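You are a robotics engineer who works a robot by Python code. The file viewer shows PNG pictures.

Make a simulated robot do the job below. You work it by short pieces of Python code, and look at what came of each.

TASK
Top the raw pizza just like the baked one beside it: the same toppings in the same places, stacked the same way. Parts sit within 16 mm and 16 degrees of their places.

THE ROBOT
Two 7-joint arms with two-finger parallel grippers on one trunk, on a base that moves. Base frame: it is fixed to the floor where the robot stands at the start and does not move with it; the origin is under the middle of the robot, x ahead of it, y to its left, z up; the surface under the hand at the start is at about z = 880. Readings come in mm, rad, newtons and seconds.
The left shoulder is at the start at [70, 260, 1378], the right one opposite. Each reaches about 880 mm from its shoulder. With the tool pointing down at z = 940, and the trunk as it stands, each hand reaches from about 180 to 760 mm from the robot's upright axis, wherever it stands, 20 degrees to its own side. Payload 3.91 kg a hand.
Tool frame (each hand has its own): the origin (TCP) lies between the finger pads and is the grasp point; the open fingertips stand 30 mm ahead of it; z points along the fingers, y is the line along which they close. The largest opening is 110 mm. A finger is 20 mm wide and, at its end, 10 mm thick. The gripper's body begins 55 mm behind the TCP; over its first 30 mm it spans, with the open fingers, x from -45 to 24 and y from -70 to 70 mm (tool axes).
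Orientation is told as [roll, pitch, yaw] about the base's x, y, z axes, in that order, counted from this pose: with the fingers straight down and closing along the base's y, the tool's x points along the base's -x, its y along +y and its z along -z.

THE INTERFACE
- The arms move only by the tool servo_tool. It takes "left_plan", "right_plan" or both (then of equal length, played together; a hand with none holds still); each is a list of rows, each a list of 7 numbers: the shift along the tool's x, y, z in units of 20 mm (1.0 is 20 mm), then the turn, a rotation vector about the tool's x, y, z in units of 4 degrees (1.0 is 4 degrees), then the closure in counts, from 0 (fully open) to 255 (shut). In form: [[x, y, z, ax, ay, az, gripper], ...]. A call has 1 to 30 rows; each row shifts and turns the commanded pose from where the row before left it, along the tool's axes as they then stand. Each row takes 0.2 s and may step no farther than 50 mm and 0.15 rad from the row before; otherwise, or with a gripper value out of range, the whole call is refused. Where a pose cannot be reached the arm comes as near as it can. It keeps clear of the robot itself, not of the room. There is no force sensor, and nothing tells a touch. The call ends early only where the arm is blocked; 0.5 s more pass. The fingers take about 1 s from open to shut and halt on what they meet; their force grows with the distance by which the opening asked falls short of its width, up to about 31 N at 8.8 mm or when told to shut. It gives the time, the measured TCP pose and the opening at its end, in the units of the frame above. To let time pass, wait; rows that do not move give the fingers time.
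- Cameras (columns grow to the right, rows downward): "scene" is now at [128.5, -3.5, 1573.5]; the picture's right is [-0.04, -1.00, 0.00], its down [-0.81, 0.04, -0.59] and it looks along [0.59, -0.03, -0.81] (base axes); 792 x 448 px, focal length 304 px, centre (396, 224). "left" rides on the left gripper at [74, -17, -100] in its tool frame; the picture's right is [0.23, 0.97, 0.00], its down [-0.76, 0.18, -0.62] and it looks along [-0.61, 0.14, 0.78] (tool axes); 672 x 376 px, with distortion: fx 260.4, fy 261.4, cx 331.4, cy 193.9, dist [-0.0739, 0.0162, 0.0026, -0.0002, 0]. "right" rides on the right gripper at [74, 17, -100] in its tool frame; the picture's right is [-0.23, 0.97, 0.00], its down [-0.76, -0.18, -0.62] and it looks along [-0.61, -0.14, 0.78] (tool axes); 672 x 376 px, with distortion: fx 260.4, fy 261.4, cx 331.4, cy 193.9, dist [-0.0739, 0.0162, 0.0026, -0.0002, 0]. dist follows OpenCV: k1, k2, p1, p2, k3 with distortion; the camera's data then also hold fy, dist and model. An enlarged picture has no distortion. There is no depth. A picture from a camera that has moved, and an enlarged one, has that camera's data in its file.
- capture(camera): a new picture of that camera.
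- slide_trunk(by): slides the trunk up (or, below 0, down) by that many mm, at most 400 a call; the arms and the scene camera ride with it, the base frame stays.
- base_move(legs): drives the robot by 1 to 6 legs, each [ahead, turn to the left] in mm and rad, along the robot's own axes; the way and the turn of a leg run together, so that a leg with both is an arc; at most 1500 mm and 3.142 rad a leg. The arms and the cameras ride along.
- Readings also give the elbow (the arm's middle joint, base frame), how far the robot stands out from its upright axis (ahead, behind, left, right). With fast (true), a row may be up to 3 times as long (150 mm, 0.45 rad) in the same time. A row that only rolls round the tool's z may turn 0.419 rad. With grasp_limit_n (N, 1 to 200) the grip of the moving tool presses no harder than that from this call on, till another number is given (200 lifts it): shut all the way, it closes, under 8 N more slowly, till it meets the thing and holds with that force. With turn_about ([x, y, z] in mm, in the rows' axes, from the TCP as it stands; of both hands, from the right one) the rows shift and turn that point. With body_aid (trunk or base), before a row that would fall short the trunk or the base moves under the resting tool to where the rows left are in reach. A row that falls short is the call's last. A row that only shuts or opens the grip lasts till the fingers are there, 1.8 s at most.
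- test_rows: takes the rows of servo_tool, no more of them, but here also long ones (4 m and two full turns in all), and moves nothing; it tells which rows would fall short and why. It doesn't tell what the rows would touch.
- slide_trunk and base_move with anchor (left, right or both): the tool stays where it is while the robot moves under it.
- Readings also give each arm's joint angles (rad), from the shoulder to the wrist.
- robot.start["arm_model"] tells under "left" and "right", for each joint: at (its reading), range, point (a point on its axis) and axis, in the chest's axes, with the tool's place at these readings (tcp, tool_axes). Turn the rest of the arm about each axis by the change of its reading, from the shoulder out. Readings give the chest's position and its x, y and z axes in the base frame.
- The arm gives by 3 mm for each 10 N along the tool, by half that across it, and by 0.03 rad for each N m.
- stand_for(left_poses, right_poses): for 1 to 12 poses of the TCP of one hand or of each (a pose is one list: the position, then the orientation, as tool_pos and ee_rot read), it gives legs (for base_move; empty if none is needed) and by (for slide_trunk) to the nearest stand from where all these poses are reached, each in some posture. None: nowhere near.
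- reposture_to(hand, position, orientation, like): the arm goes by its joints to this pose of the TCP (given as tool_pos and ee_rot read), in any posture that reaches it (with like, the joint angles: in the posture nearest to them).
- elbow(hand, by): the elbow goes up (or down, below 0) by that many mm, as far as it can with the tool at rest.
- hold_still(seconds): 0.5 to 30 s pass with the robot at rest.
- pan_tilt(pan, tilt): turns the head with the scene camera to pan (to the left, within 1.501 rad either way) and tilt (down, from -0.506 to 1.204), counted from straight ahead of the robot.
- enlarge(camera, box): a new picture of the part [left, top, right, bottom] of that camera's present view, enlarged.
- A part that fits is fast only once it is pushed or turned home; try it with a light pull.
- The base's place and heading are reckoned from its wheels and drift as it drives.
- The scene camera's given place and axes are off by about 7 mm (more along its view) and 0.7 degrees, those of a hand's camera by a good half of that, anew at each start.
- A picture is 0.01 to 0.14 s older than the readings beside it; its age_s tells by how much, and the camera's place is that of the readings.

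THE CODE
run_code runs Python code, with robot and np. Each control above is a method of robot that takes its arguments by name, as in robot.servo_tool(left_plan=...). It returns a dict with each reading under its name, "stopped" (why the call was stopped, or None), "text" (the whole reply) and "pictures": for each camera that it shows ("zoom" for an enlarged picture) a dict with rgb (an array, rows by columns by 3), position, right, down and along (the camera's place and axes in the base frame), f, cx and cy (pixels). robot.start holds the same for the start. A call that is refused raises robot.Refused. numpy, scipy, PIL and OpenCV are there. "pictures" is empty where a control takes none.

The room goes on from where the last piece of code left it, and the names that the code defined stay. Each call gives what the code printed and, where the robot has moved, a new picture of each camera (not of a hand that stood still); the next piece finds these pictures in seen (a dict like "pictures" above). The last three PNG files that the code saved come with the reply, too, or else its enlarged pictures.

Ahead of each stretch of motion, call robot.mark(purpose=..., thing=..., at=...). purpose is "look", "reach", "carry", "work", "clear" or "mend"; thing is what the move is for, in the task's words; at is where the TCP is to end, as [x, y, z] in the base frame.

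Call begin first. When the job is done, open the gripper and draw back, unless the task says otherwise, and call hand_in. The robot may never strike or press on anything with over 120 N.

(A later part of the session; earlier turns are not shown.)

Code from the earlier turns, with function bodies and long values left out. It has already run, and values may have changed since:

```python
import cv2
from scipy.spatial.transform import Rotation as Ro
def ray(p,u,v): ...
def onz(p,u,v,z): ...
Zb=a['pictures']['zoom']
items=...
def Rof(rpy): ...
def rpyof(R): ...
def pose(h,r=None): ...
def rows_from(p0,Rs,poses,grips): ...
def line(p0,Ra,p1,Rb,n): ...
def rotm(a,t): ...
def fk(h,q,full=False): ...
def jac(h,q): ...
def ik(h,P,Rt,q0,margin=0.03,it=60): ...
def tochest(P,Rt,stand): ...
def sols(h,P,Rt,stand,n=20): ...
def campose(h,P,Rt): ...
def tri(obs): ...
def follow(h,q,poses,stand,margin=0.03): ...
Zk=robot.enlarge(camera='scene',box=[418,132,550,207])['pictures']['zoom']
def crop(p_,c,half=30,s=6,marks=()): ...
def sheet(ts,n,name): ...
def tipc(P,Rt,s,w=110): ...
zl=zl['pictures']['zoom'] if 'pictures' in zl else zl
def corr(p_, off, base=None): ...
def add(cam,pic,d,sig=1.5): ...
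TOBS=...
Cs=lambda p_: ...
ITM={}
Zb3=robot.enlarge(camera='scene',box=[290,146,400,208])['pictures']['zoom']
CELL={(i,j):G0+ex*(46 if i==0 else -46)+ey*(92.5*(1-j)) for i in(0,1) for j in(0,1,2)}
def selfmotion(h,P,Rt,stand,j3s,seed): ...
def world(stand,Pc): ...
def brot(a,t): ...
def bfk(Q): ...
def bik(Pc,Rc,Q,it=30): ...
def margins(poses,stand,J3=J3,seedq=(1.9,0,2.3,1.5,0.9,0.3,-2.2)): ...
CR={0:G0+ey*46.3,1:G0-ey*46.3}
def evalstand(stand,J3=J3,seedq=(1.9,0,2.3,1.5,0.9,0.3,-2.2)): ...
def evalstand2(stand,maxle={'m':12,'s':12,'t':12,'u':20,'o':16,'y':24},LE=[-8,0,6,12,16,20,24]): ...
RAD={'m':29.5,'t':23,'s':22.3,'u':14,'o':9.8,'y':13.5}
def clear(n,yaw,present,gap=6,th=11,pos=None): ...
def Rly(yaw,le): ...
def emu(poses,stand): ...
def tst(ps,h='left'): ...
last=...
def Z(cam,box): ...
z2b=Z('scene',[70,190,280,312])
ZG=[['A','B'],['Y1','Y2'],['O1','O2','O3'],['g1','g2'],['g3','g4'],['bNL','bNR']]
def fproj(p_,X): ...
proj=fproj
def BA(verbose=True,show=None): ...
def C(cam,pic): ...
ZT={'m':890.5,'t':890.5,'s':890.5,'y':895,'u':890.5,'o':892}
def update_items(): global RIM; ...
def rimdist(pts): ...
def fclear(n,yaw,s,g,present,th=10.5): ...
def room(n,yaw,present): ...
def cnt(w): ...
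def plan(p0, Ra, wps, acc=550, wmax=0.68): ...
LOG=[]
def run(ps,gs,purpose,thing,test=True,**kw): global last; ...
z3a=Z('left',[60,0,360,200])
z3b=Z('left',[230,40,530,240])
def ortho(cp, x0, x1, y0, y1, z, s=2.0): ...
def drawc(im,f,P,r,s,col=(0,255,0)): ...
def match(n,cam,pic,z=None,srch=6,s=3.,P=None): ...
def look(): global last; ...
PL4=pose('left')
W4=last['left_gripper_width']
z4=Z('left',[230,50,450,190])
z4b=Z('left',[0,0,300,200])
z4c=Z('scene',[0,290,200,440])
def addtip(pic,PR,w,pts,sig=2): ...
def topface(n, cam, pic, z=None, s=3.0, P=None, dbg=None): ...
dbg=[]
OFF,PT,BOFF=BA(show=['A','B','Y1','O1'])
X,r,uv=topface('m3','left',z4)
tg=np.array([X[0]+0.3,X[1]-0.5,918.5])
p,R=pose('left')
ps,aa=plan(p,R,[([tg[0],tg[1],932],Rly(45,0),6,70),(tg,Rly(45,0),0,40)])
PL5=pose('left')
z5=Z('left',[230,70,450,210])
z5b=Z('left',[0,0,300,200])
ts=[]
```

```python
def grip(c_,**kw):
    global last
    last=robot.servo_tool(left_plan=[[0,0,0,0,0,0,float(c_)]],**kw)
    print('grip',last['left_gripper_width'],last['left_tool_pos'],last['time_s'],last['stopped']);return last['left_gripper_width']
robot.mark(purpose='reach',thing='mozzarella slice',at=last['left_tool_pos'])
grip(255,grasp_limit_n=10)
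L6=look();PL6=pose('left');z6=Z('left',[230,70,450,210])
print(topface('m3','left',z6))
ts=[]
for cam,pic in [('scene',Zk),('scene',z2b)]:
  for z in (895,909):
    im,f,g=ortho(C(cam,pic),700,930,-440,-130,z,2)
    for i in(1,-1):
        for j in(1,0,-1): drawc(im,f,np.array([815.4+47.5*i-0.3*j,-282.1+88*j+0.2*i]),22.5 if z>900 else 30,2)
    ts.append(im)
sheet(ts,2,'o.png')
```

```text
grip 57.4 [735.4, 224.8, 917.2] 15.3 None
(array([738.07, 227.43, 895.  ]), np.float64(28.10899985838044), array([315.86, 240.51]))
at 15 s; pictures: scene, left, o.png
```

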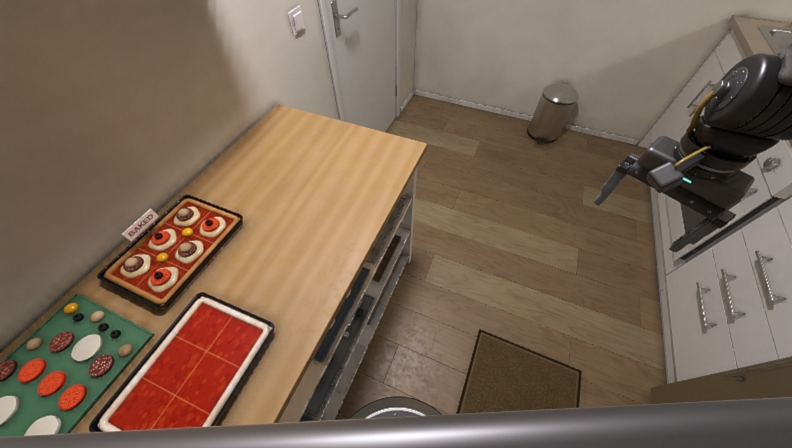

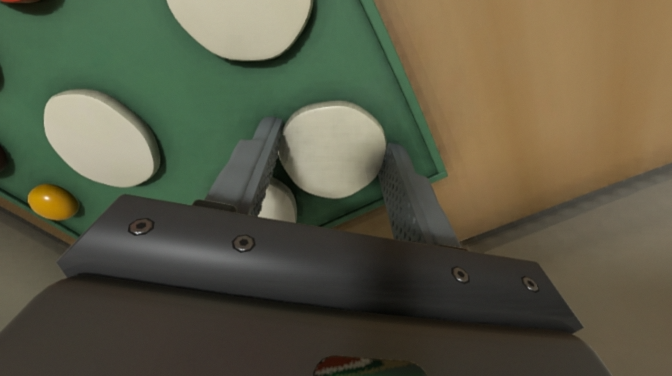

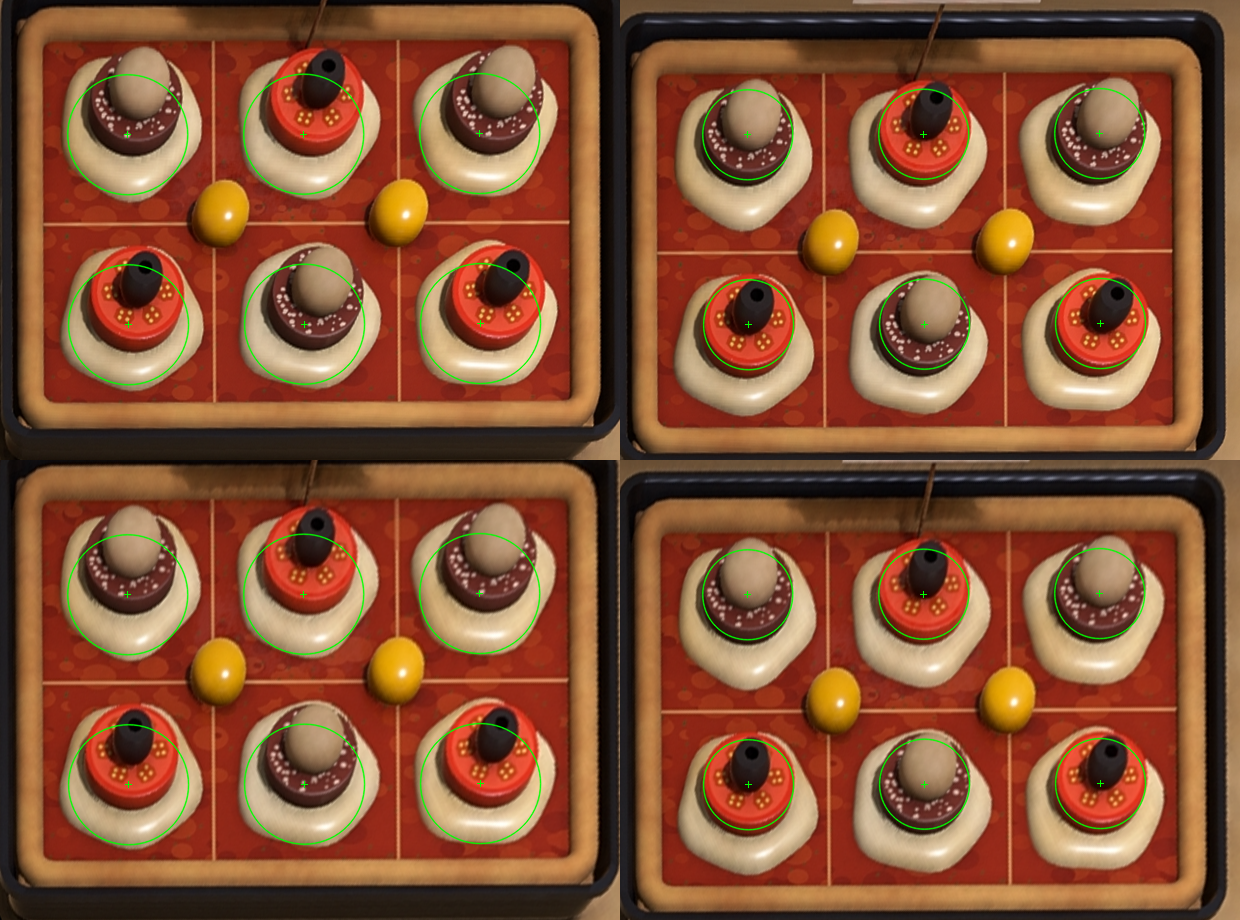

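```python
def set_cells():
    global PC,CELL,CR
    a_,b_=PT['A'][:2],PT['B'][:2];PC=(a_+b_)/2;ey=(a_-b_)/np.linalg.norm(a_-b_);ex=np.array([ey[1],-ey[0]])
    CELL={(i,j):PC+ex*(47.5 if i==0 else -47.5)+ey*88*(1-j) for i in(0,1) for j in(0,1,2)};CR={0:PC+44.3*ey,1:PC-44.3*ey}
set_cells();print(CELL)
CMD=pose('left')
def run(ps,gs,purpose,thing,test=True,**kw):
    global last,CMD
    rows=rows_from(*CMD,ps,gs)
    if test:
        t=robot.test_rows(left_plan=rows)['text']
        if 'every row' not in t: raise RuntimeError(t)
    if purpose: robot.mark(purpose=purpose,thing=thing,at=[round(float(x),1) for x in ps[-1][0]])
    last=robot.servo_tool(left_plan=rows,**kw);CMD=(np.array(ps[-1][0],float),ps[-1][1])
    q,Q=pose('left')
    print(purpose,thing,len(rows),'rows; at',q,'err',q-ps[-1][0],'rot err deg',np.degrees(Ro.from_matrix(Q@ps[-1][1].T).as_rotvec()),'w',last['left_gripper_width'],'stopped',last['stopped'])
    print('   q',last['left_joint angles'],'elbow',last['left_elbow'],'t',last['time_s'])
    LOG.append((purpose,thing,ps[-1],last))
    if last['stopped']: CMD=pose('left');raise RuntimeError(last['text'])
    return last
hold=np.array([2.7,2.6]);Rt=Rly(45,0);p=CMD[0];tg=CELL[1,0]-hold
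ps,aa=plan(*CMD,[([p[0],p[1],972],Rt,35,120),([tg[0],tg[1],972],Rt,25,230),([tg[0],tg[1],950],Rt,0,100)])
run(ps,[255]*len(ps),'carry','mozzarella slice')
L7=look();PL7=pose('left');z7=Z('left',[0,0,340,212]);z7b=Z('left',[230,70,450,210]);z7c=Z('scene',[60,285,300,435])
```

```text
{(0, 0): array([583.39,  33.43]), (0, 1): array([585.22, -54.55]), (0, 2): array([ 587.04, -142.53]), (1, 0): array([488.41,  31.46]), (1, 1): array([490.24, -56.52]), (1, 2): array([ 492.06, -144.5 ])}
carry mozzarella slice 12 rows; at [486.4  30.  951.2] err [0.69 1.14 1.2 ] rot err deg [ 0.    0.08 -0.37] w 57.0 stopped None
   q [1.264, 0.314, 2.459, 2.337, 1.162, -0.747, -2.292] elbow [565.0, -190.5, 1287.1] t 18.2
at 18 s; pictures: scene, left, 122_zoom.png, 123_zoom.png, 124_zoom.png
```

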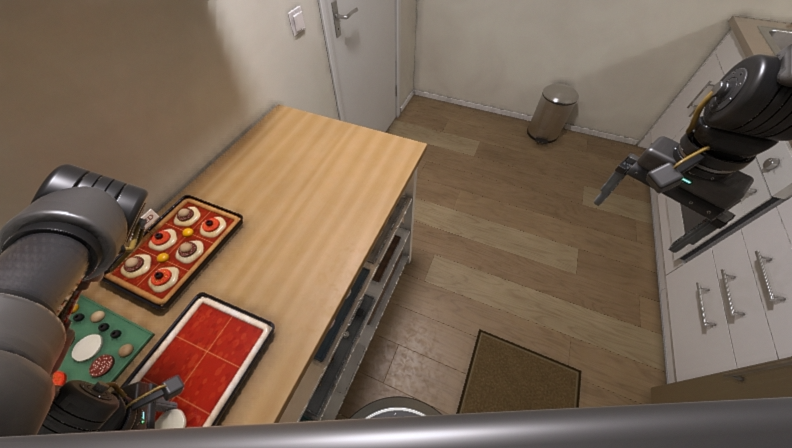

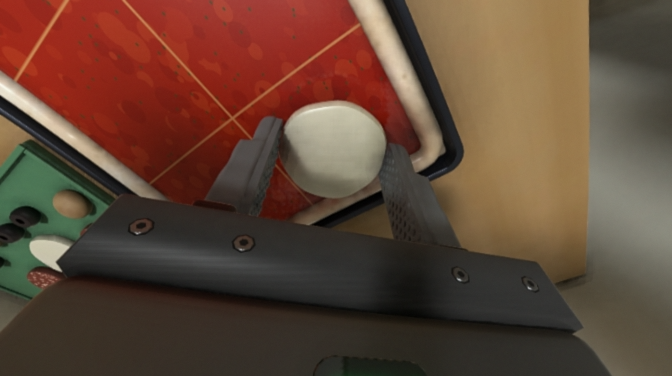

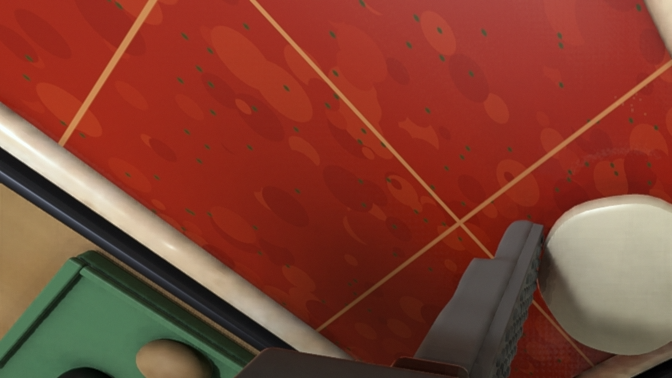

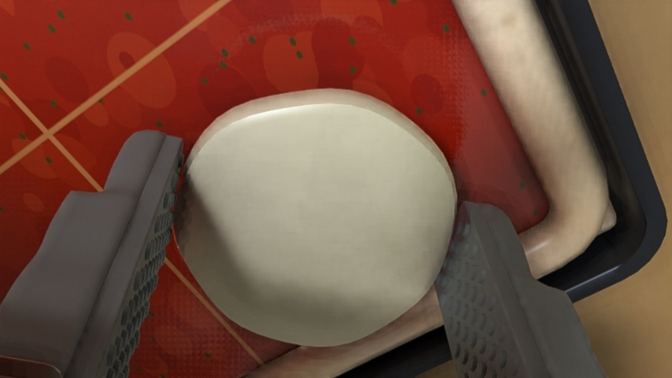

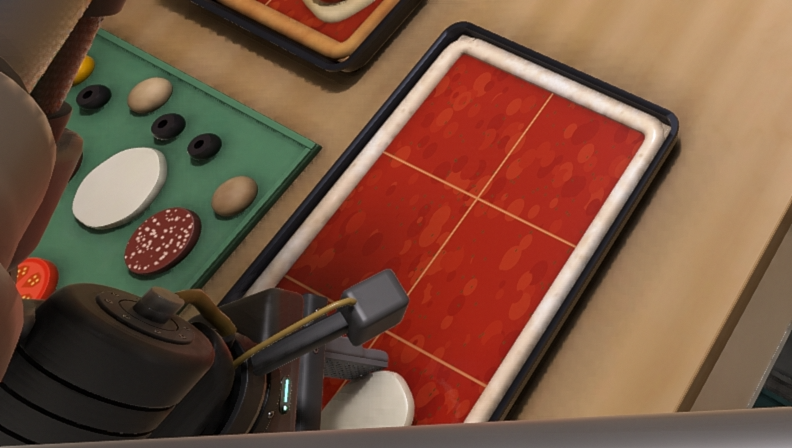

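```python
add('left',z7,{'A':(460.5,221)},1.5);add('left',z7,{'B':(194.3,-61)},3);add('left',z7,{'bNR':(72,258)},3)
addtip(z7b,PL7,57.0,{(1,-1):(182,139),(1,1):(466,201)},3)
OFF,PT,BOFF=BA(show=['A','B','Y1','O1']);set_cells();print(CELL[1,0])
for z in (892,895,898,901):
    a_=onz(C('left',z7),460.5,221,z);b_=onz(C('left',z7),194.3,-61,z);a2=onz(C('scene',z4c),525,315,z);b2=onz(C('scene',z4c),620,184,z)
    print(z,a_,b_,np.linalg.norm(a_-b_),a2,b2,np.linalg.norm(a2-b2))
```

```text
scene [-0.49 -0.3   0.08] [1.12 3.71 1.49] sd [0.09 0.07 0.05] [1.05 1.24 1.03]
left [-0.09  0.18  0.03] [-2.72  4.94  1.92] sd [0.16 0.11 0.08] [0.37 0.82 1.36]
right [-0.06  0.28 -0.  ] [ 0.3   1.1  -7.39] sd [0.16 0.14 0.11] [0.64 0.92 1.59]
  big left bNL [-2.94  0.66]
  big scene bNR [-2.4  -1.58]
  big left bNL [ 0.32 -1.79]
  big scene bNR [-2.43 -1.29]
tip [ 9.6  56.17 30.23] base [1.47 0.88] 0.5507813653180325 rms 0.5670450016433382
A [535.42  -9.74 897.56] [1.36 0.63 2.63]
B [ 537.75 -101.58  897.56] [1.37 0.61 2.59]
O1 [ 767.83 -194.1   924.22] [1.96 0.62 2.24]
Y1 [ 815.02 -237.81  902.56] [2.34 0.71 2.52]
bNL [685.35 277.05 888.02] [0.91 1.32 2.07]
bNR [687.94 -83.32 887.85] [1.22 0.86 2.05]
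m3 [735.08 226.05 897.57] [0.74 0.82 1.91]
m4 [840.52 151.46 897.51] [1.41 0.76 1.94]
m5 [728.01 141.04 897.54] [1.32 0.94 1.95]
m6 [794.87  -2.5  897.53] [1.5  0.68 1.95]
s1 [917.44 102.15 896.02] [1.73 0.79 1.93]
s2 [860.64  11.95 895.98] [1.67 0.75 1.97]
s3 [731.6   11.26 895.94] [1.15 0.57 1.92]
t1 [862.38  77.3  895.12] [2.47 0.91 2.61]
t2 [797.3   77.13 895.12] [2.13 0.85 2.6 ]
t3 [731.92  76.31 895.13] [1.74 0.8  2.57]
y1 [913.76 156.58 893.76] [4.61 0.94 3.81]
[486.87  31.1 ]
892 [538.19  -8.93 892.  ] [ 541.25 -104.22  892.  ] 95.34596751255229 [538.95  -9.05 892.  ] [ 540.78 -101.8   892.  ] 92.76458915731482
895 [536.53  -9.33 895.  ] [ 539.54 -102.84  895.  ] 93.55248423364807 [537.05  -9.5  895.  ] [ 538.87 -101.86  895.  ] 92.37618175894109
898 [534.88  -9.73 898.  ] [ 537.83 -101.45  898.  ] 91.75900095474385 [535.15  -9.95 898.  ] [ 536.96 -101.92  898.  ] 91.98777436056734
901 [533.23 -10.14 901.  ] [ 536.12 -100.06  901.  ] 89.96551767583964 [533.25 -10.39 901.  ] [ 535.05 -101.98  901.  ] 91.59936696219359
at 18 s; pictures: none, as the robot has not moved
```

```python
def lower(xy,z,thing,g=255,purpose='carry'):
    p,Rt=CMD
    ps,aa=plan(p,Rt,[([xy[0],xy[1],max(z+8,(p[2]+z)/2)],Rt,6,80),([xy[0],xy[1],z],Rt,0,45)])
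    return run(ps,[g]*len(ps),purpose,thing)
def release(w,thing):
    robot.mark(purpose='clear',thing=thing,at=[round(float(x),1) for x in CMD[0]])
    return grip(cnt(w))
def transit(P1,R1,w0,w1,purpose,thing,zc=972,stop=None,g=None,dry=False):
    # up, across, down to P1 (or to the height 'stop' above it); the fingers change their opening on the way
    p,Ra=CMD;P1=np.array(P1,float);wps=[([p[0],p[1],zc],Ra,min(35,(zc-p[2])*0.6),130)]
    if stop is not None: wps+=[([P1[0],P1[1],zc],R1,min(25,(zc-stop)*0.9),230),([P1[0],P1[1],stop],R1,0,100)]
    else: wps+=[([P1[0],P1[1],zc],R1,min(25,(zc-P1[2])*0.45),230),([P1[0],P1[1],P1[2]+12],R1,0,100),(P1,R1,0,45)]
    ps,aa=plan(p,Ra,wps)
    gs=[g]*len(ps) if g is not None else [cnt(w0 if a<1.15 else w1) for a in aa]
    if dry: return robot.test_rows(left_plan=rows_from(*CMD,ps,gs))['text'],len(ps)
    return run(ps,gs,purpose,thing)
lower(CELL[1,0]-hold,927,'mozzarella slice')
z8=Z('left',[230,70,450,210])
release(66,'mozzarella slice')
z8b=Z('left',[230,70,450,210])
present=[k for k in ITM if k!='m3']
ZT.update(m=896,t=895.5,s=895.5);update_items()
ITM['m2'][:2]+=PT['m3'][:2]+[0.6,0.7]-ITM['m3'][:2]
print(ITM['m2'],room('m2',65,present))
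transit([*ITM['m2'][:2],918],Rly(65,0),66,70,'reach','mozzarella slice',stop=950)
L9=look();z9=Z('left',[210,40,470,205]);print(topface('m2','left',z9))
```

```text
carry mozzarella slice 3 rows; at [483.9  27.7 928.3] err [-0.27 -0.8   1.3 ] rot err deg [ 0.    0.08 -0.31] w 57.0 stopped None
   q [1.175, 0.225, 2.431, 2.267, 1.206, -0.777, -2.182] elbow [536.9, -202.0, 1253.2] t 19.2
grip 65.9 [484.2, 27.4, 928.3] 19.8 None
[802.97 234.98 896.  ] (np.float64(8.0), np.float64(8.0), np.float64(8.0))
reach mozzarella slice 13 rows; at [804.1 234.  951.7] err [ 1.13 -0.98  1.7 ] rot err deg [-0.05  0.02 -0.2 ] w 70.1 stopped None
   q [1.108, 1.07, 2.402, 0.995, 1.103, 0.037, -1.478] elbow [665.4, 75.3, 1318.9] t 23.0
(array([804.13, 236.39, 896.  ]), np.float64(28.35641268329594), array([323.1 , 209.34]))
at 23 s; pictures: scene, left, 128_zoom.png, 130_zoom.png, 134_zoom.png
```

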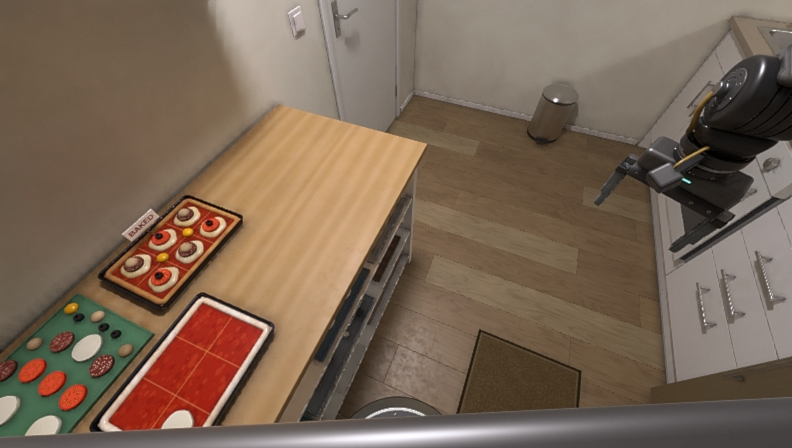

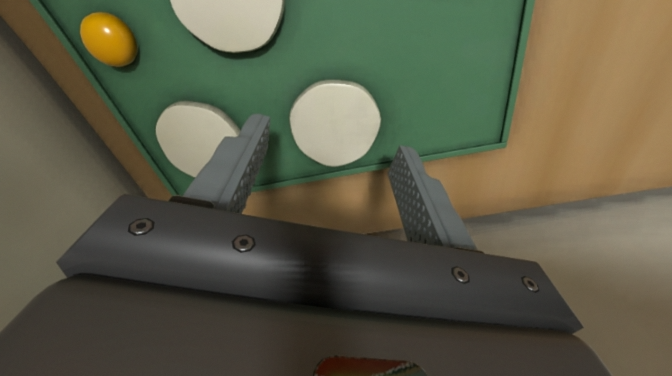

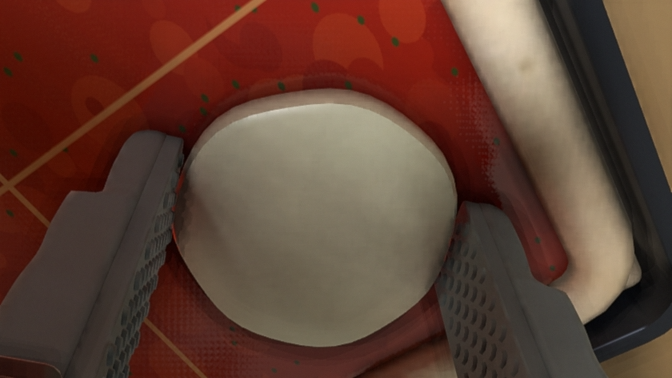

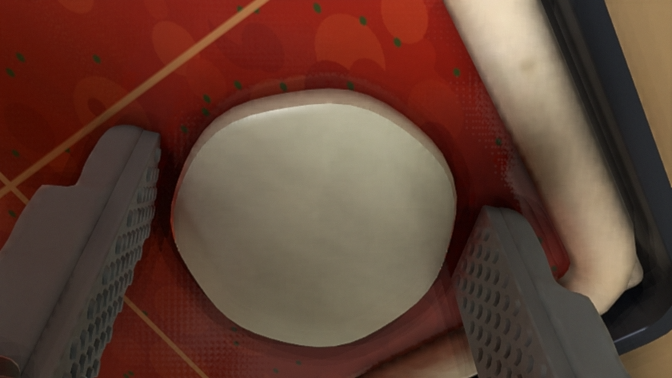

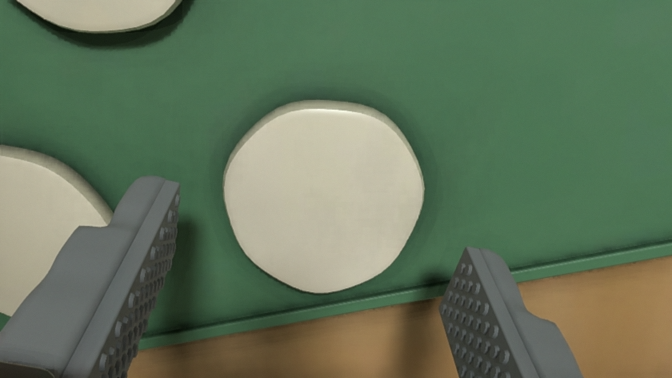

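```python
print(topface('m3','left',z8,z=907,P=np.r_[CELL[1,0],907])[0],topface('m3','left',z8b,z=907,P=np.r_[CELL[1,0],907])[0])
g8=lambda p_:cv2.cvtColor(p_['rgb'],cv2.COLOR_RGB2GRAY).astype(np.float32)
print('slice shift px',cv2.phaseCorrelate(g8(z8)[70:170,230:400],g8(z8b)[70:170,230:400]),'ground',cv2.phaseCorrelate(g8(z8)[0:80,280:500],g8(z8b)[0:80,280:500]))
CMD=(CMD[0]+[0.4,-0.4,1.3],CMD[1])
X=topface('m2','left',z9)[0]
lower(X[:2]-[0,0.5],917.7,'mozzarella slice',g=cnt(70),purpose='reach')
grip(255)
za=Z('left',[210,60,470,225]);X=topface('m2','left',za)[0];hold=X[:2]-pose('left')[0][:2];print(X,hold)
print(transit([*(CELL[1,2]-hold+[1,0]),928.6],Rly(65,0),0,0,'carry','mozzarella slice',g=255,dry=True))
```

```text
[485.21  31.51 907.  ] [486.05  30.86 907.  ]
slice shift px ((0.07559041127851174, 0.06603684659405218), 0.8936667265362209) ground ((1.1656611456429289, -0.08431578943695683), 0.7914373404184977)
reach mozzarella slice 4 rows; at [805.6 235.4 918.5] err [ 1.47 -0.49  0.8 ] rot err deg [-0.05  0.02 -0.2 ] w 70.0 stopped None
   q [0.876, 1.044, 2.494, 0.817, 1.131, -0.044, -1.323] elbow [653.9, 88.7, 1282.8] t 24.2
grip 0.0 [805.0, 235.0, 918.2] 29.1 None
[798.85 250.78 896.  ] [-6.15 15.78]
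('every row is in reach', 18)
at 29 s; pictures: scene, left, 139_zoom.png
```

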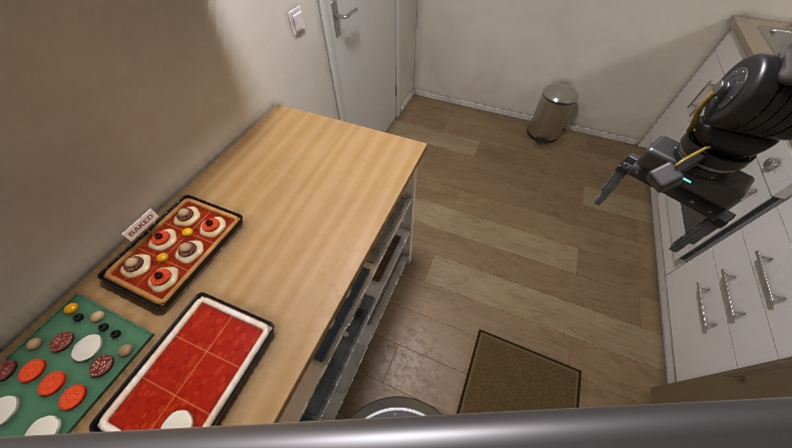

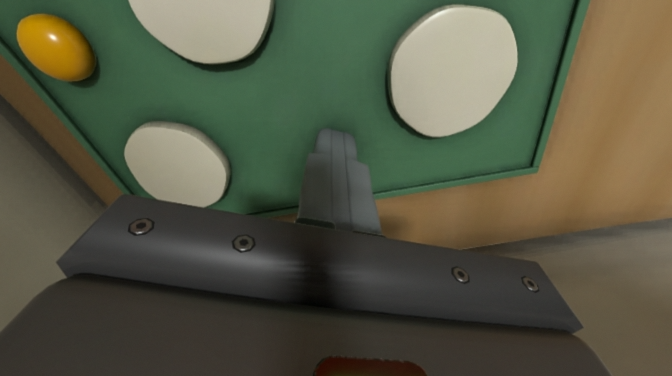

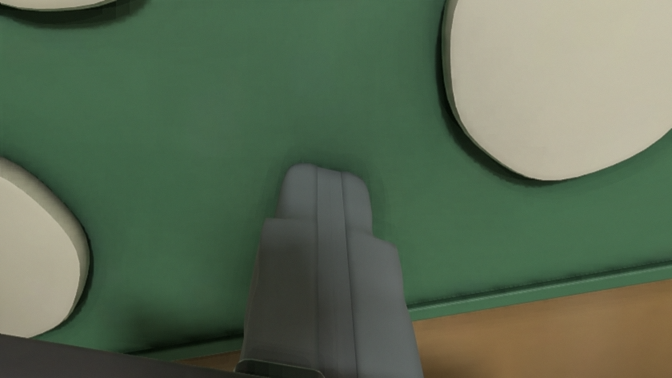

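```python
La=look();PLa=pose('left');print(PLa[0])
zb_=Z('left',[360,0,580,150]);zc_=Z('left',[0,0,300,215]);zd_=Z('scene',[0,330,160,440])
P=onz(C('left',La),453,70,896);print(P)
dbg=[]
for pic,PP in [(z9,ITM['m2']),(La,P),(zb_,P)]:
    print(topface('m2','left',pic,P=PP,dbg=dbg,s=5.))
sheet(dbg,3,'o.png')
for n in('m1','m4'):
  for z in (889,892,895,898):
    print(n,z,[ (topface(n,cam,pic,z=z)[0][:2],round(topface(n,cam,pic,z=z)[1],2)) for cam,pic in [('scene',Zb),('left',La)]])
```

```text
[805.  235.  918.2]
[744.26 205.12 896.  ]
(array([804.13, 236.35, 896.  ]), np.float64(28.366563547277423), array([323.06, 209.23]))
(array([743.5 , 209.11, 896.  ]), np.float64(27.856799983661794), array([454.23,  78.74]))
(array([743.51, 209.23, 896.  ]), np.float64(27.825244558817538), array([283.66, 210.13]))
m1 889 [(array([904.65, 229.43]), np.float64(28.24)), (array([902.21, 230.92]), np.float64(28.88))]
m1 892 [(array([901.25, 228.41]), np.float64(28.09)), (array([899.7 , 229.46]), np.float64(28.16))]
m1 895 [(array([897.89, 227.35]), np.float64(27.93)), (array([897.32, 228.05]), np.float64(27.37))]
m1 898 [(array([894.48, 226.34]), np.float64(27.79)), (array([894.85, 226.75]), np.float64(26.57))]
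m4 889 [(array([849.49, 153.14]), np.float64(28.44)), (array([842.37, 147.82]), np.float64(42.02))]
m4 892 [(array([846.41, 152.48]), np.float64(28.25)), (array([842.7, 148. ]), np.float64(42.23))]
m4 895 [(array([843.26, 151.77]), np.float64(28.11)), (array([843.01, 148.19]), np.float64(42.44))]
m4 898 [(array([840.09, 151.1 ]), np.float64(27.99)), (array([843.26, 148.11]), np.float64(42.48))]
at 29 s; pictures: o.png
```

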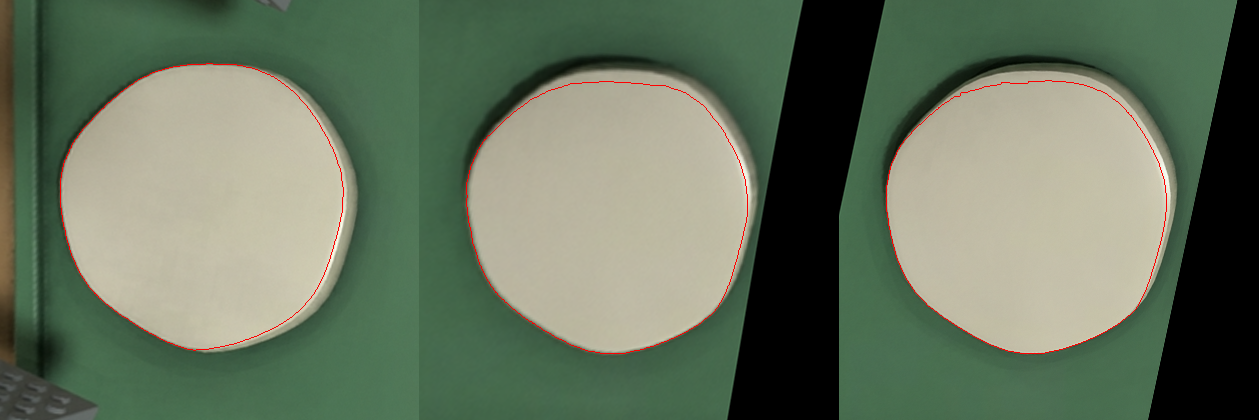

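```python
zb_=Z('left',[360,0,580,150]);zc_=Z('left',[0,0,300,215]);ze_=Z('left',[400,90,620,230])
```

```text
at 29 s; pictures: 146_zoom.png, 147_zoom.png, 148_zoom.png
```

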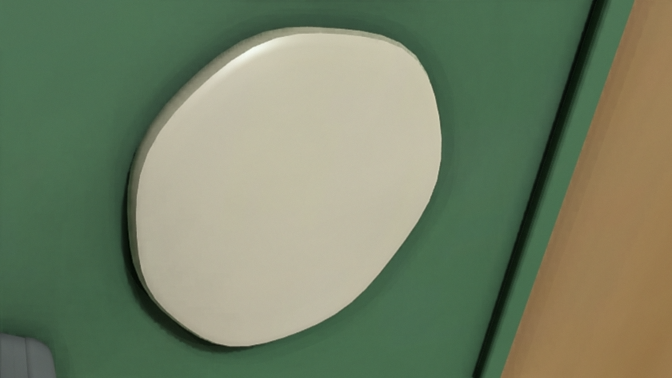

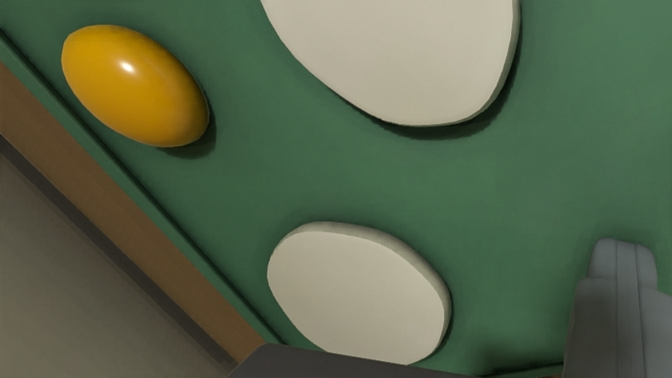

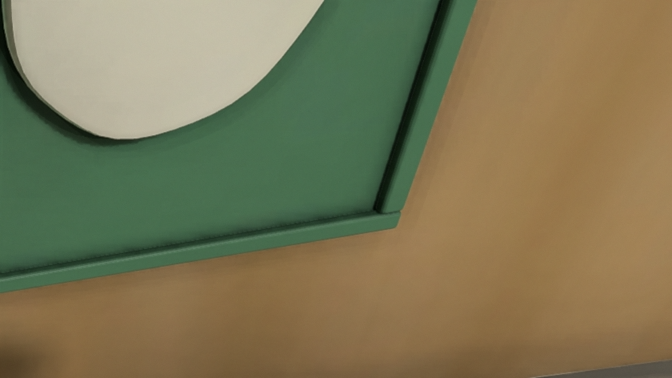

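```python
def outline(cam,pic,P,z=895,s=6.,dbg=None,frac=0.88):
    cp=C(cam,pic);h=40
    I,f,g=ortho(cp,P[0]-h,P[0]+h,P[1]-h,P[1]+h,z,s);G=cv2.GaussianBlur(I[...,0].astype(np.float32),(0,0),1.2)
    c0=np.array([h*s,h*s])-.5
    for it in range(2):
        th=np.radians(np.arange(0,360,3));rr=np.arange(20,36,0.1)
        U=(c0[0]-np.sin(th)[:,None]*rr*s).astype(np.float32);V=(c0[1]-np.cos(th)[:,None]*rr*s).astype(np.float32)
        pr=cv2.remap(G,U,V,cv2.INTER_LINEAR);ref=pr[:,:25].mean(1,keepdims=True)
        k=(pr<frac*ref).argmax(1);r=rr[k]
        pts=np.c_[c0[0]-np.sin(th)*r*s,c0[1]-np.cos(th)*r*s];M=cv2.moments(pts.astype(np.float32));c0=np.array([M['m10'],M['m01']])/M['m00']
    if dbg is not None:
        J=I.copy();cv2.polylines(J,[np.int32(pts.round())],True,(255,0,0),1);dbg.append(J)
    return g(*c0),r
dbg=[]
c1,r1=outline('left',z9,ITM['m2'],dbg=dbg);c2,r2=outline('left',zb_,P+[0,3,0],dbg=dbg);c3,r3=outline('scene',Zb3,ITM['m2'],dbg=dbg)
sheet(dbg,3,'o.png');print(c1,c2,c3,r1.mean(),r2.mean(),r3.mean())
for nm,ra in(('hand',r1),('scene',r3)):
  for mir in(0,1):
    a_=ra-ra.mean();b_=(r2[::-1] if mir else r2)-r2.mean()
    e=[np.std(np.roll(b_,k)-a_) for k in range(120)];print(nm,'mirror',mir,'best rms',round(min(e),3),'at deg',3*int(np.argmin(e)))
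```

```text
[804.02 236.07 895.  ] [743.9  209.01 895.  ] [803.35 235.12 895.  ] 28.568333333333452 28.415833333333456 28.13833333333345
hand mirror 0 best rms 0.106 at deg 0
hand mirror 1 best rms 0.134 at deg 45
scene mirror 0 best rms 0.118 at deg 0
scene mirror 1 best rms 0.138 at deg 45
at 29 s; pictures: o.png
```

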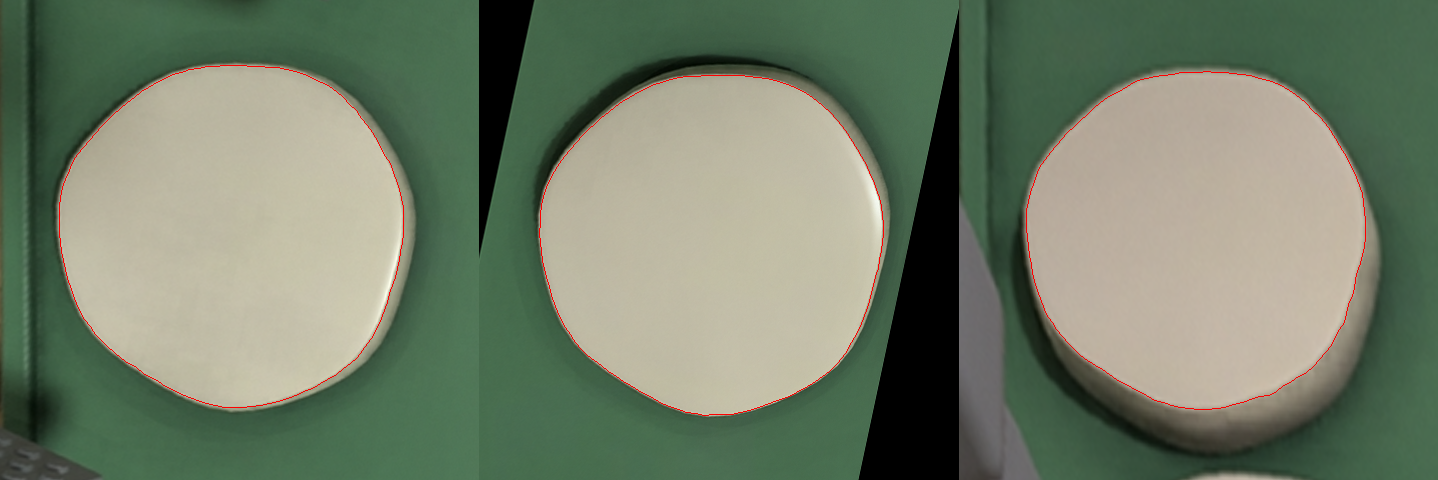

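```python
ITM['m2'][:2]=c2[:2]
present=[k for k in ITM if k!='m3']
print([(y,room('m2',y,present)) for y in(35,45,55)])
CMD=(pose('left')[0],CMD[1]);p,Ra=CMD;Rt=Rly(45,0);P=ITM['m2']
ps,aa=plan(p,Ra,[([p[0],p[1],948],Ra,16,100),([P[0],P[1],948],Rt,8,120),([P[0],P[1],938],Rt,0,60)])
gs=[255 if i==0 else cnt(71) for i in range(len(ps))]
run(ps,gs,'mend','mozzarella slice')
Lb=look();zf=Z('left',[210,40,470,205]);print(outline('left',zf,ITM['m2'])[0],last['time_s'],last['left_gripper_width'])
```

```text
[(35, (np.float64(8.0), np.float64(8.0), np.float64(8.0))), (45, (np.float64(8.0), np.float64(8.0), np.float64(8.0))), (55, (np.float64(6.0), np.float64(6.0), np.float64(8.0)))]
mend mozzarella slice 6 rows; at [744.5 209.2 937. ] err [ 0.6   0.19 -1.  ] rot err deg [ 0.2   0.12 -0.42] w 71.0 stopped None
   q [1.016, 0.84, 2.208, 1.292, 1.271, -0.286, -1.873] elbow [652.0, 8.1, 1273.5] t 30.8
[743.95 208.53 895.  ] 30.8 71.0
at 31 s; pictures: scene, left, 152_zoom.png
```

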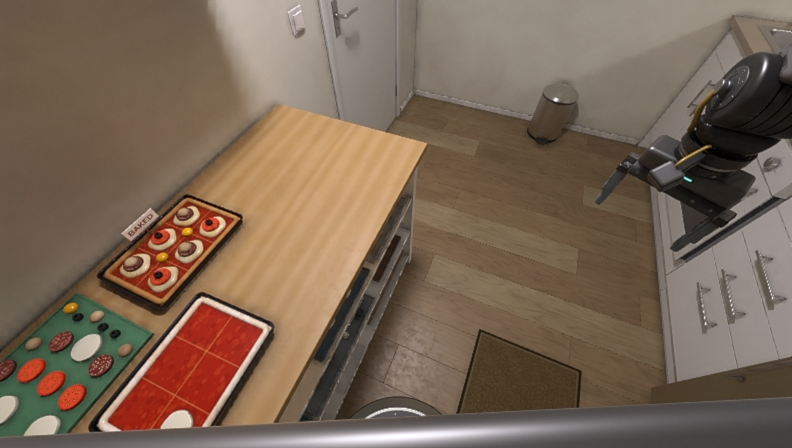

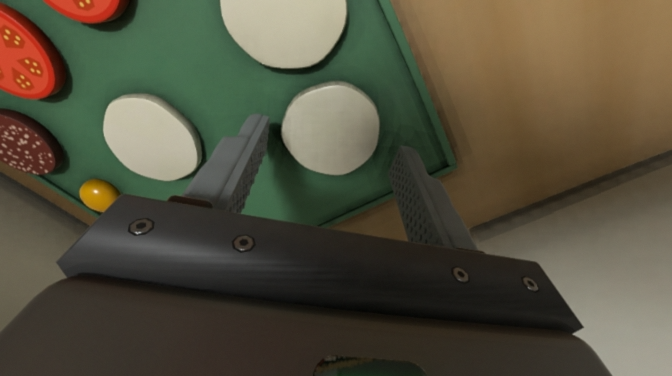

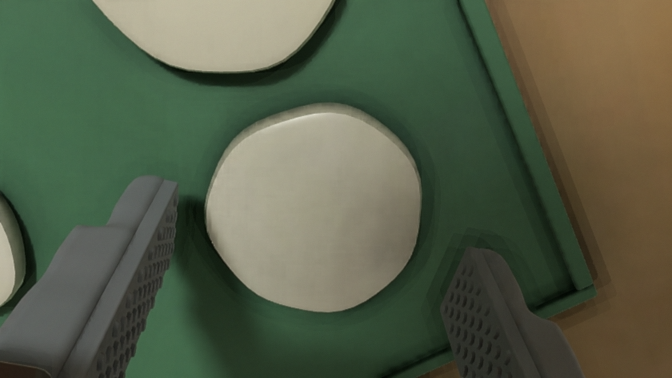

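```python
def sync(k=0.8):
    global CMD
    CMD=(CMD[0]+k*(pose('left')[0]-CMD[0]),CMD[1])
sync()
lower([743.9,208.6],917.0,'mozzarella slice',g=cnt(71),purpose='mend')
za=Z('left',[210,60,470,225]);X=outline('left',za,ITM['m2'])[0];d_=X[:2]-pose('left')[0][:2];print(X,d_)
if np.linalg.norm(d_)<4:
    w=grip(255);print(last['text'])
    za=Z('left',[210,60,470,225]);X=outline('left',za,ITM['m2'])[0];hold=X[:2]-pose('left')[0][:2];print(X,hold)
```

```text
mend mozzarella slice 3 rows; at [743.  209.3 917.4] err [-0.9  0.7  0.4] rot err deg [ 0.24 -0.08 -0.25] w 71.0 stopped None
   q [0.97, 0.836, 2.265, 1.241, 1.23, -0.295, -1.831] elbow [646.3, 13.4, 1268.4] t 31.8
[744.67 209.51 895.  ] [1.67 0.21]
grip 56.3 [742.2, 208.5, 918.1] 33.4 None
time_s: 33.4
left_tool_pos: [742.2, 208.5, 918.1]
left_ee_rot: [0.0, -0.002, 0.781]
left_gripper_width: 56.3
left_joint angles: [0.97, 0.836, 2.265, 1.248, 1.232, -0.298, -1.836]
left_elbow: [645.8, 9.7, 1265.0]
right_tool_pos: [-156.5, -532.0, 1239.1]
right_ee_rot: [0.001, 0.0, -2.026]
right_gripper_width: 110.4
right_joint angles: [2.314, 1.045, -2.236, 2.244, -1.353, 0.271, -2.702]
right_elbow: [-382.3, -463.1, 1544.6]
left joints allow a turn about the tool's z of: [1.222, -5.061]
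trunk travel left (down, up): [-926.0, 14.0]
robot x, y, heading: [37.4, -0.7, -1.125]
stands out: [459.0, 284.0, 800.0, 653.0]
chest position: [33.9, -0.7, 1414.9]
chest axes: [[0.4319, -0.9019, -0.0001], [0.9019, 0.4319, 0.0003], [-0.0002, -0.0002, 1.0]]
head pan, tilt: [-0.044, 0.937]
[740.76 209.05 895.  ] [-1.44  0.55]
at 33 s; pictures: scene, left, 156_zoom.png, 158_zoom.png
```

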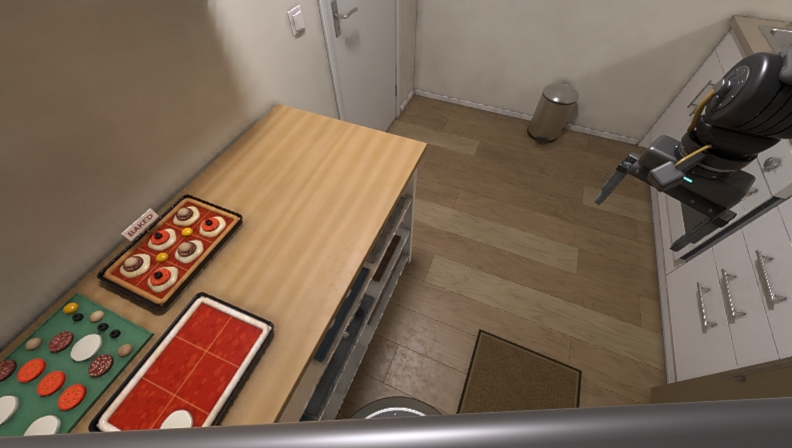

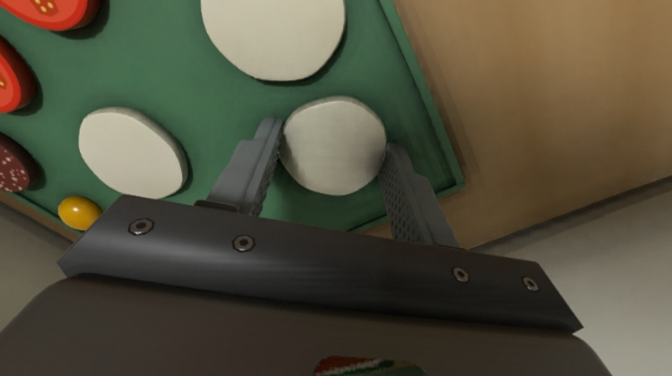

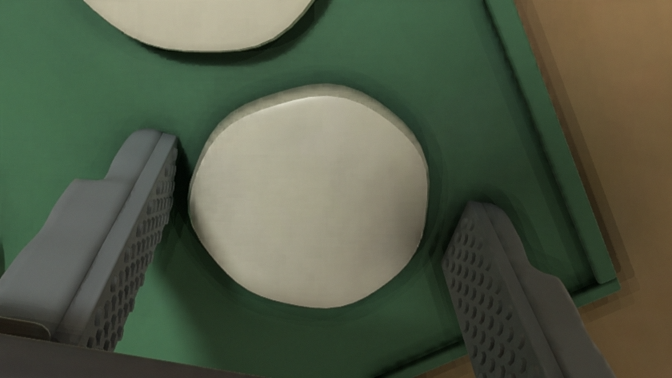

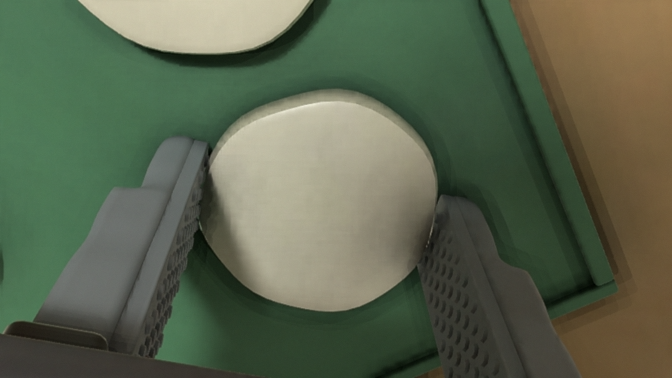

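```python
PLACED={}
sync(0.5)
def put(n,xy,z,thing,dw=9,zc=972):
    w0=last['left_gripper_width']
    transit([*(np.array(xy)-hold),z],CMD[1],0,0,'carry',thing,zc=zc,g=255)
    w=last['left_gripper_width']
    if w<w0-3: raise RuntimeError('lost it')
    global zp,zq
    zp=Z('left',[210,60,470,225])
    release(w+dw,thing)
    zq=Z('left',[210,60,470,225])
    PLACED[n]=pose('left')[0][:2]+hold;present.remove(n)
    return w+dw
wo=put('m2',CELL[1,2],928.6,'mozzarella slice')
print(outline('left',zp,CELL[1,2],z=906)[0],outline('left',zq,CELL[1,2],z=906)[0],CELL[1,2])
ITM['m4'][:2]=[842.3,151.6]
print(room('m4',45,present))
Rt=Rly(45,4)
transit([*(ITM['m4'][:2]-0.07*np.array([.707,.707])*28),918],Rt,wo,71,'reach','mozzarella slice',stop=945)
Lb=look();zf=Z('left',[210,40,470,205]);print(outline('left',zf,ITM['m4'])[0])
```

```text
carry mozzarella slice 16 rows; at [ 490.5 -143.5  928.3] err [-2.27  1.89 -0.3 ] rot err deg [ 0.08 -0.08 -0.25] w 56.3 stopped None
   q [1.342, -0.311, 2.26, 2.063, 0.962, -0.532, -1.326] elbow [367.0, -312.3, 1312.1] t 36.9
grip 65.5 [490.0, -143.5, 928.3] 37.5 None
[ 491.71 -143.91  906.  ] [ 491.5  -143.96  906.  ] [ 491.33 -144.84]
(np.float64(8.0), np.float64(8.0), np.float64(8.0))
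reach mozzarella slice 15 rows; at [839.9 151.7 945.6] err [-1.01  1.49  0.6 ] rot err deg [-0.07 -0.01  0.03] w 71.3 stopped None
   q [1.131, 0.871, 2.22, 0.946, 1.098, -0.056, -1.555] elbow [658.3, 2.4, 1303.2] t 41.0
[842.11 152.4  895.  ]
at 41 s; pictures: scene, left, 162_zoom.png, 164_zoom.png, 168_zoom.png
```

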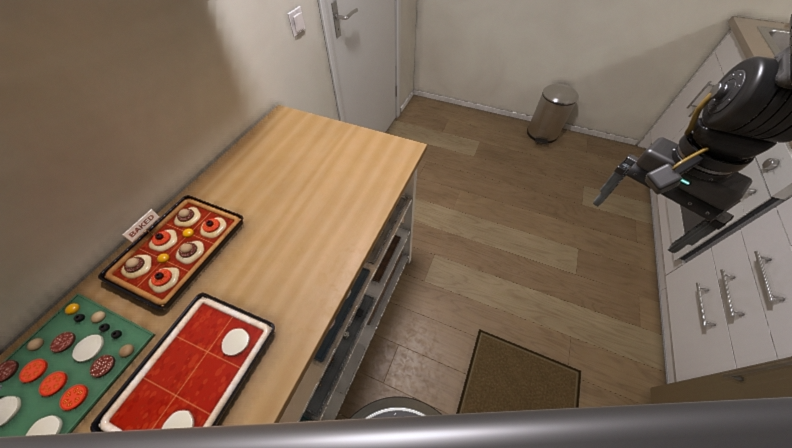

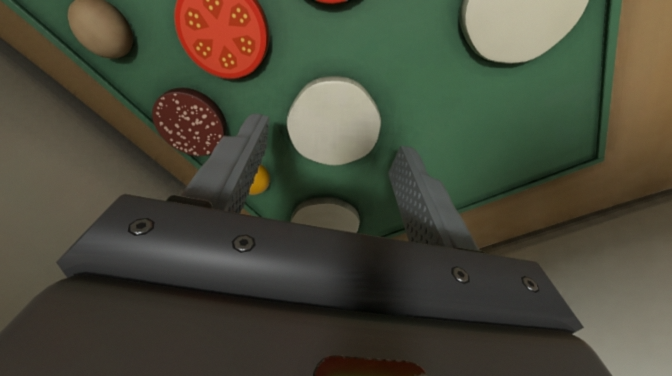

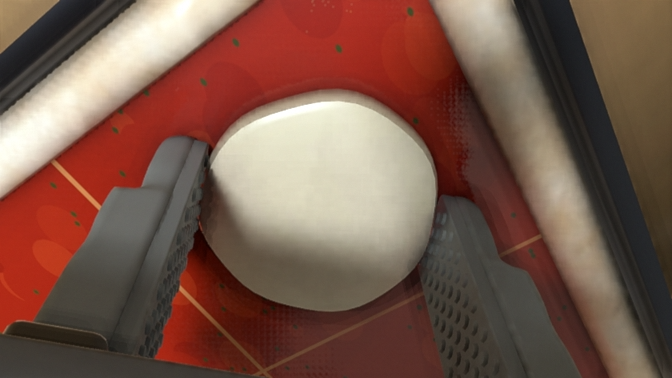

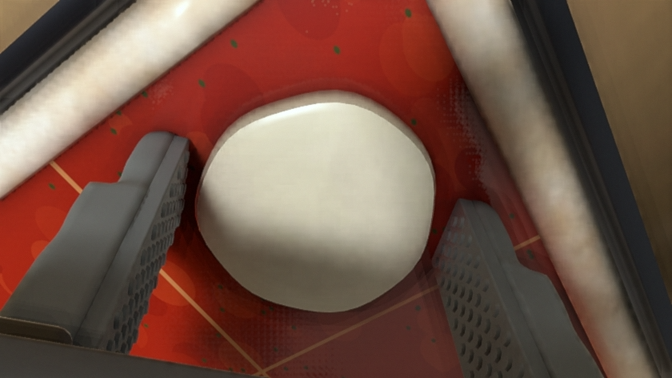

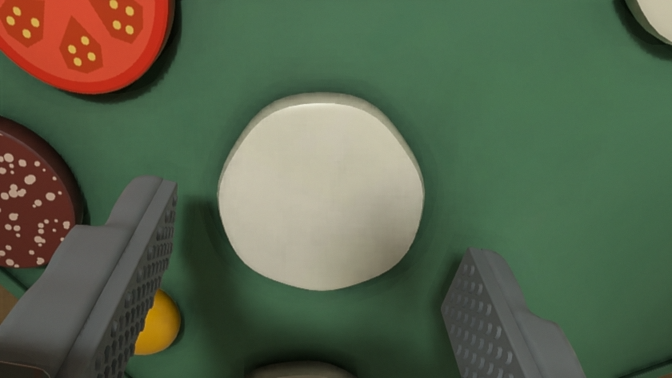

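```python
def tcp_for(xy,yaw,le,zt=887.3,zc=891.5,cx=None):
    l=np.radians(le);cx=(0 if le<7 else 3.5) if cx is None else cx
    z=zt+30*np.cos(l)+10*np.sin(l);k=(z-cx*np.sin(l)-zc)/np.cos(l)
    d=np.array([np.cos(np.radians(yaw)),np.sin(np.radians(yaw))])
    return np.r_[np.array(xy[:2])-(k*np.sin(l)-cx*np.cos(l))*d,z]
def locate(n,pic,P=None,z=None):
    P=ITM[n] if P is None else P
    if n[0]=='m': return outline('left',pic,P,z=z or 895)[0]
    X,sc,uv=match(n,'left',pic,P=P,z=z,srch=9)
    if sc<0.5: print('weak match',sc)
    return X
def take(n,yaw,le,w,thing,xy=None,shift=(0,0),**kw):
    global hold,za,zg,zpick
    sync();xy=ITM[n][:2] if xy is None else xy
    T=tcp_for(np.array(xy[:2])+shift,yaw,le,**kw)
    lower(T[:2],T[2],thing,g=cnt(w),purpose='reach')
    za=Z('left',[210,60,470,225]);X=locate(n,za,np.r_[xy[:2],895]);d_=X[:2]-xy[:2];print('seen',X,d_)
    if np.linalg.norm(d_)>4.5: raise RuntimeError('part not where expected')
    z0=last['left_tool_pos'][2];w=grip(255);zpick=(z0+last['left_tool_pos'][2])/2
    zg=Z('left',[210,60,470,225]);X=locate(n,zg,np.r_[xy[:2],895]);hold=X[:2]-pose('left')[0][:2];print('hold',hold,'zpick',zpick)
    if abs(w-2*RAD[n[0]])>5: raise RuntimeError('odd width')
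    sync(0.5)
take('m4',45,4,71,'mozzarella slice',xy=locate('m4',zf))
```

```text
reach mozzarella slice 3 rows; at [840.4 150.8 918.4] err [-0.4  -0.29  0.48] rot err deg [-0.11  0.03  0.03] w 71.1 stopped None
   q [1.014, 0.866, 2.239, 0.829, 1.103, -0.103, -1.445] elbow [655.5, 16.9, 1275.9] t 42.0
seen [841.16 152.05 895.  ] [-0.95 -0.35]
grip 56.7 [840.2, 150.8, 918.4] 43.6 None
hold [-0.26  1.23] zpick 918.4
at 44 s; pictures: scene, left, 172_zoom.png, 174_zoom.png
```

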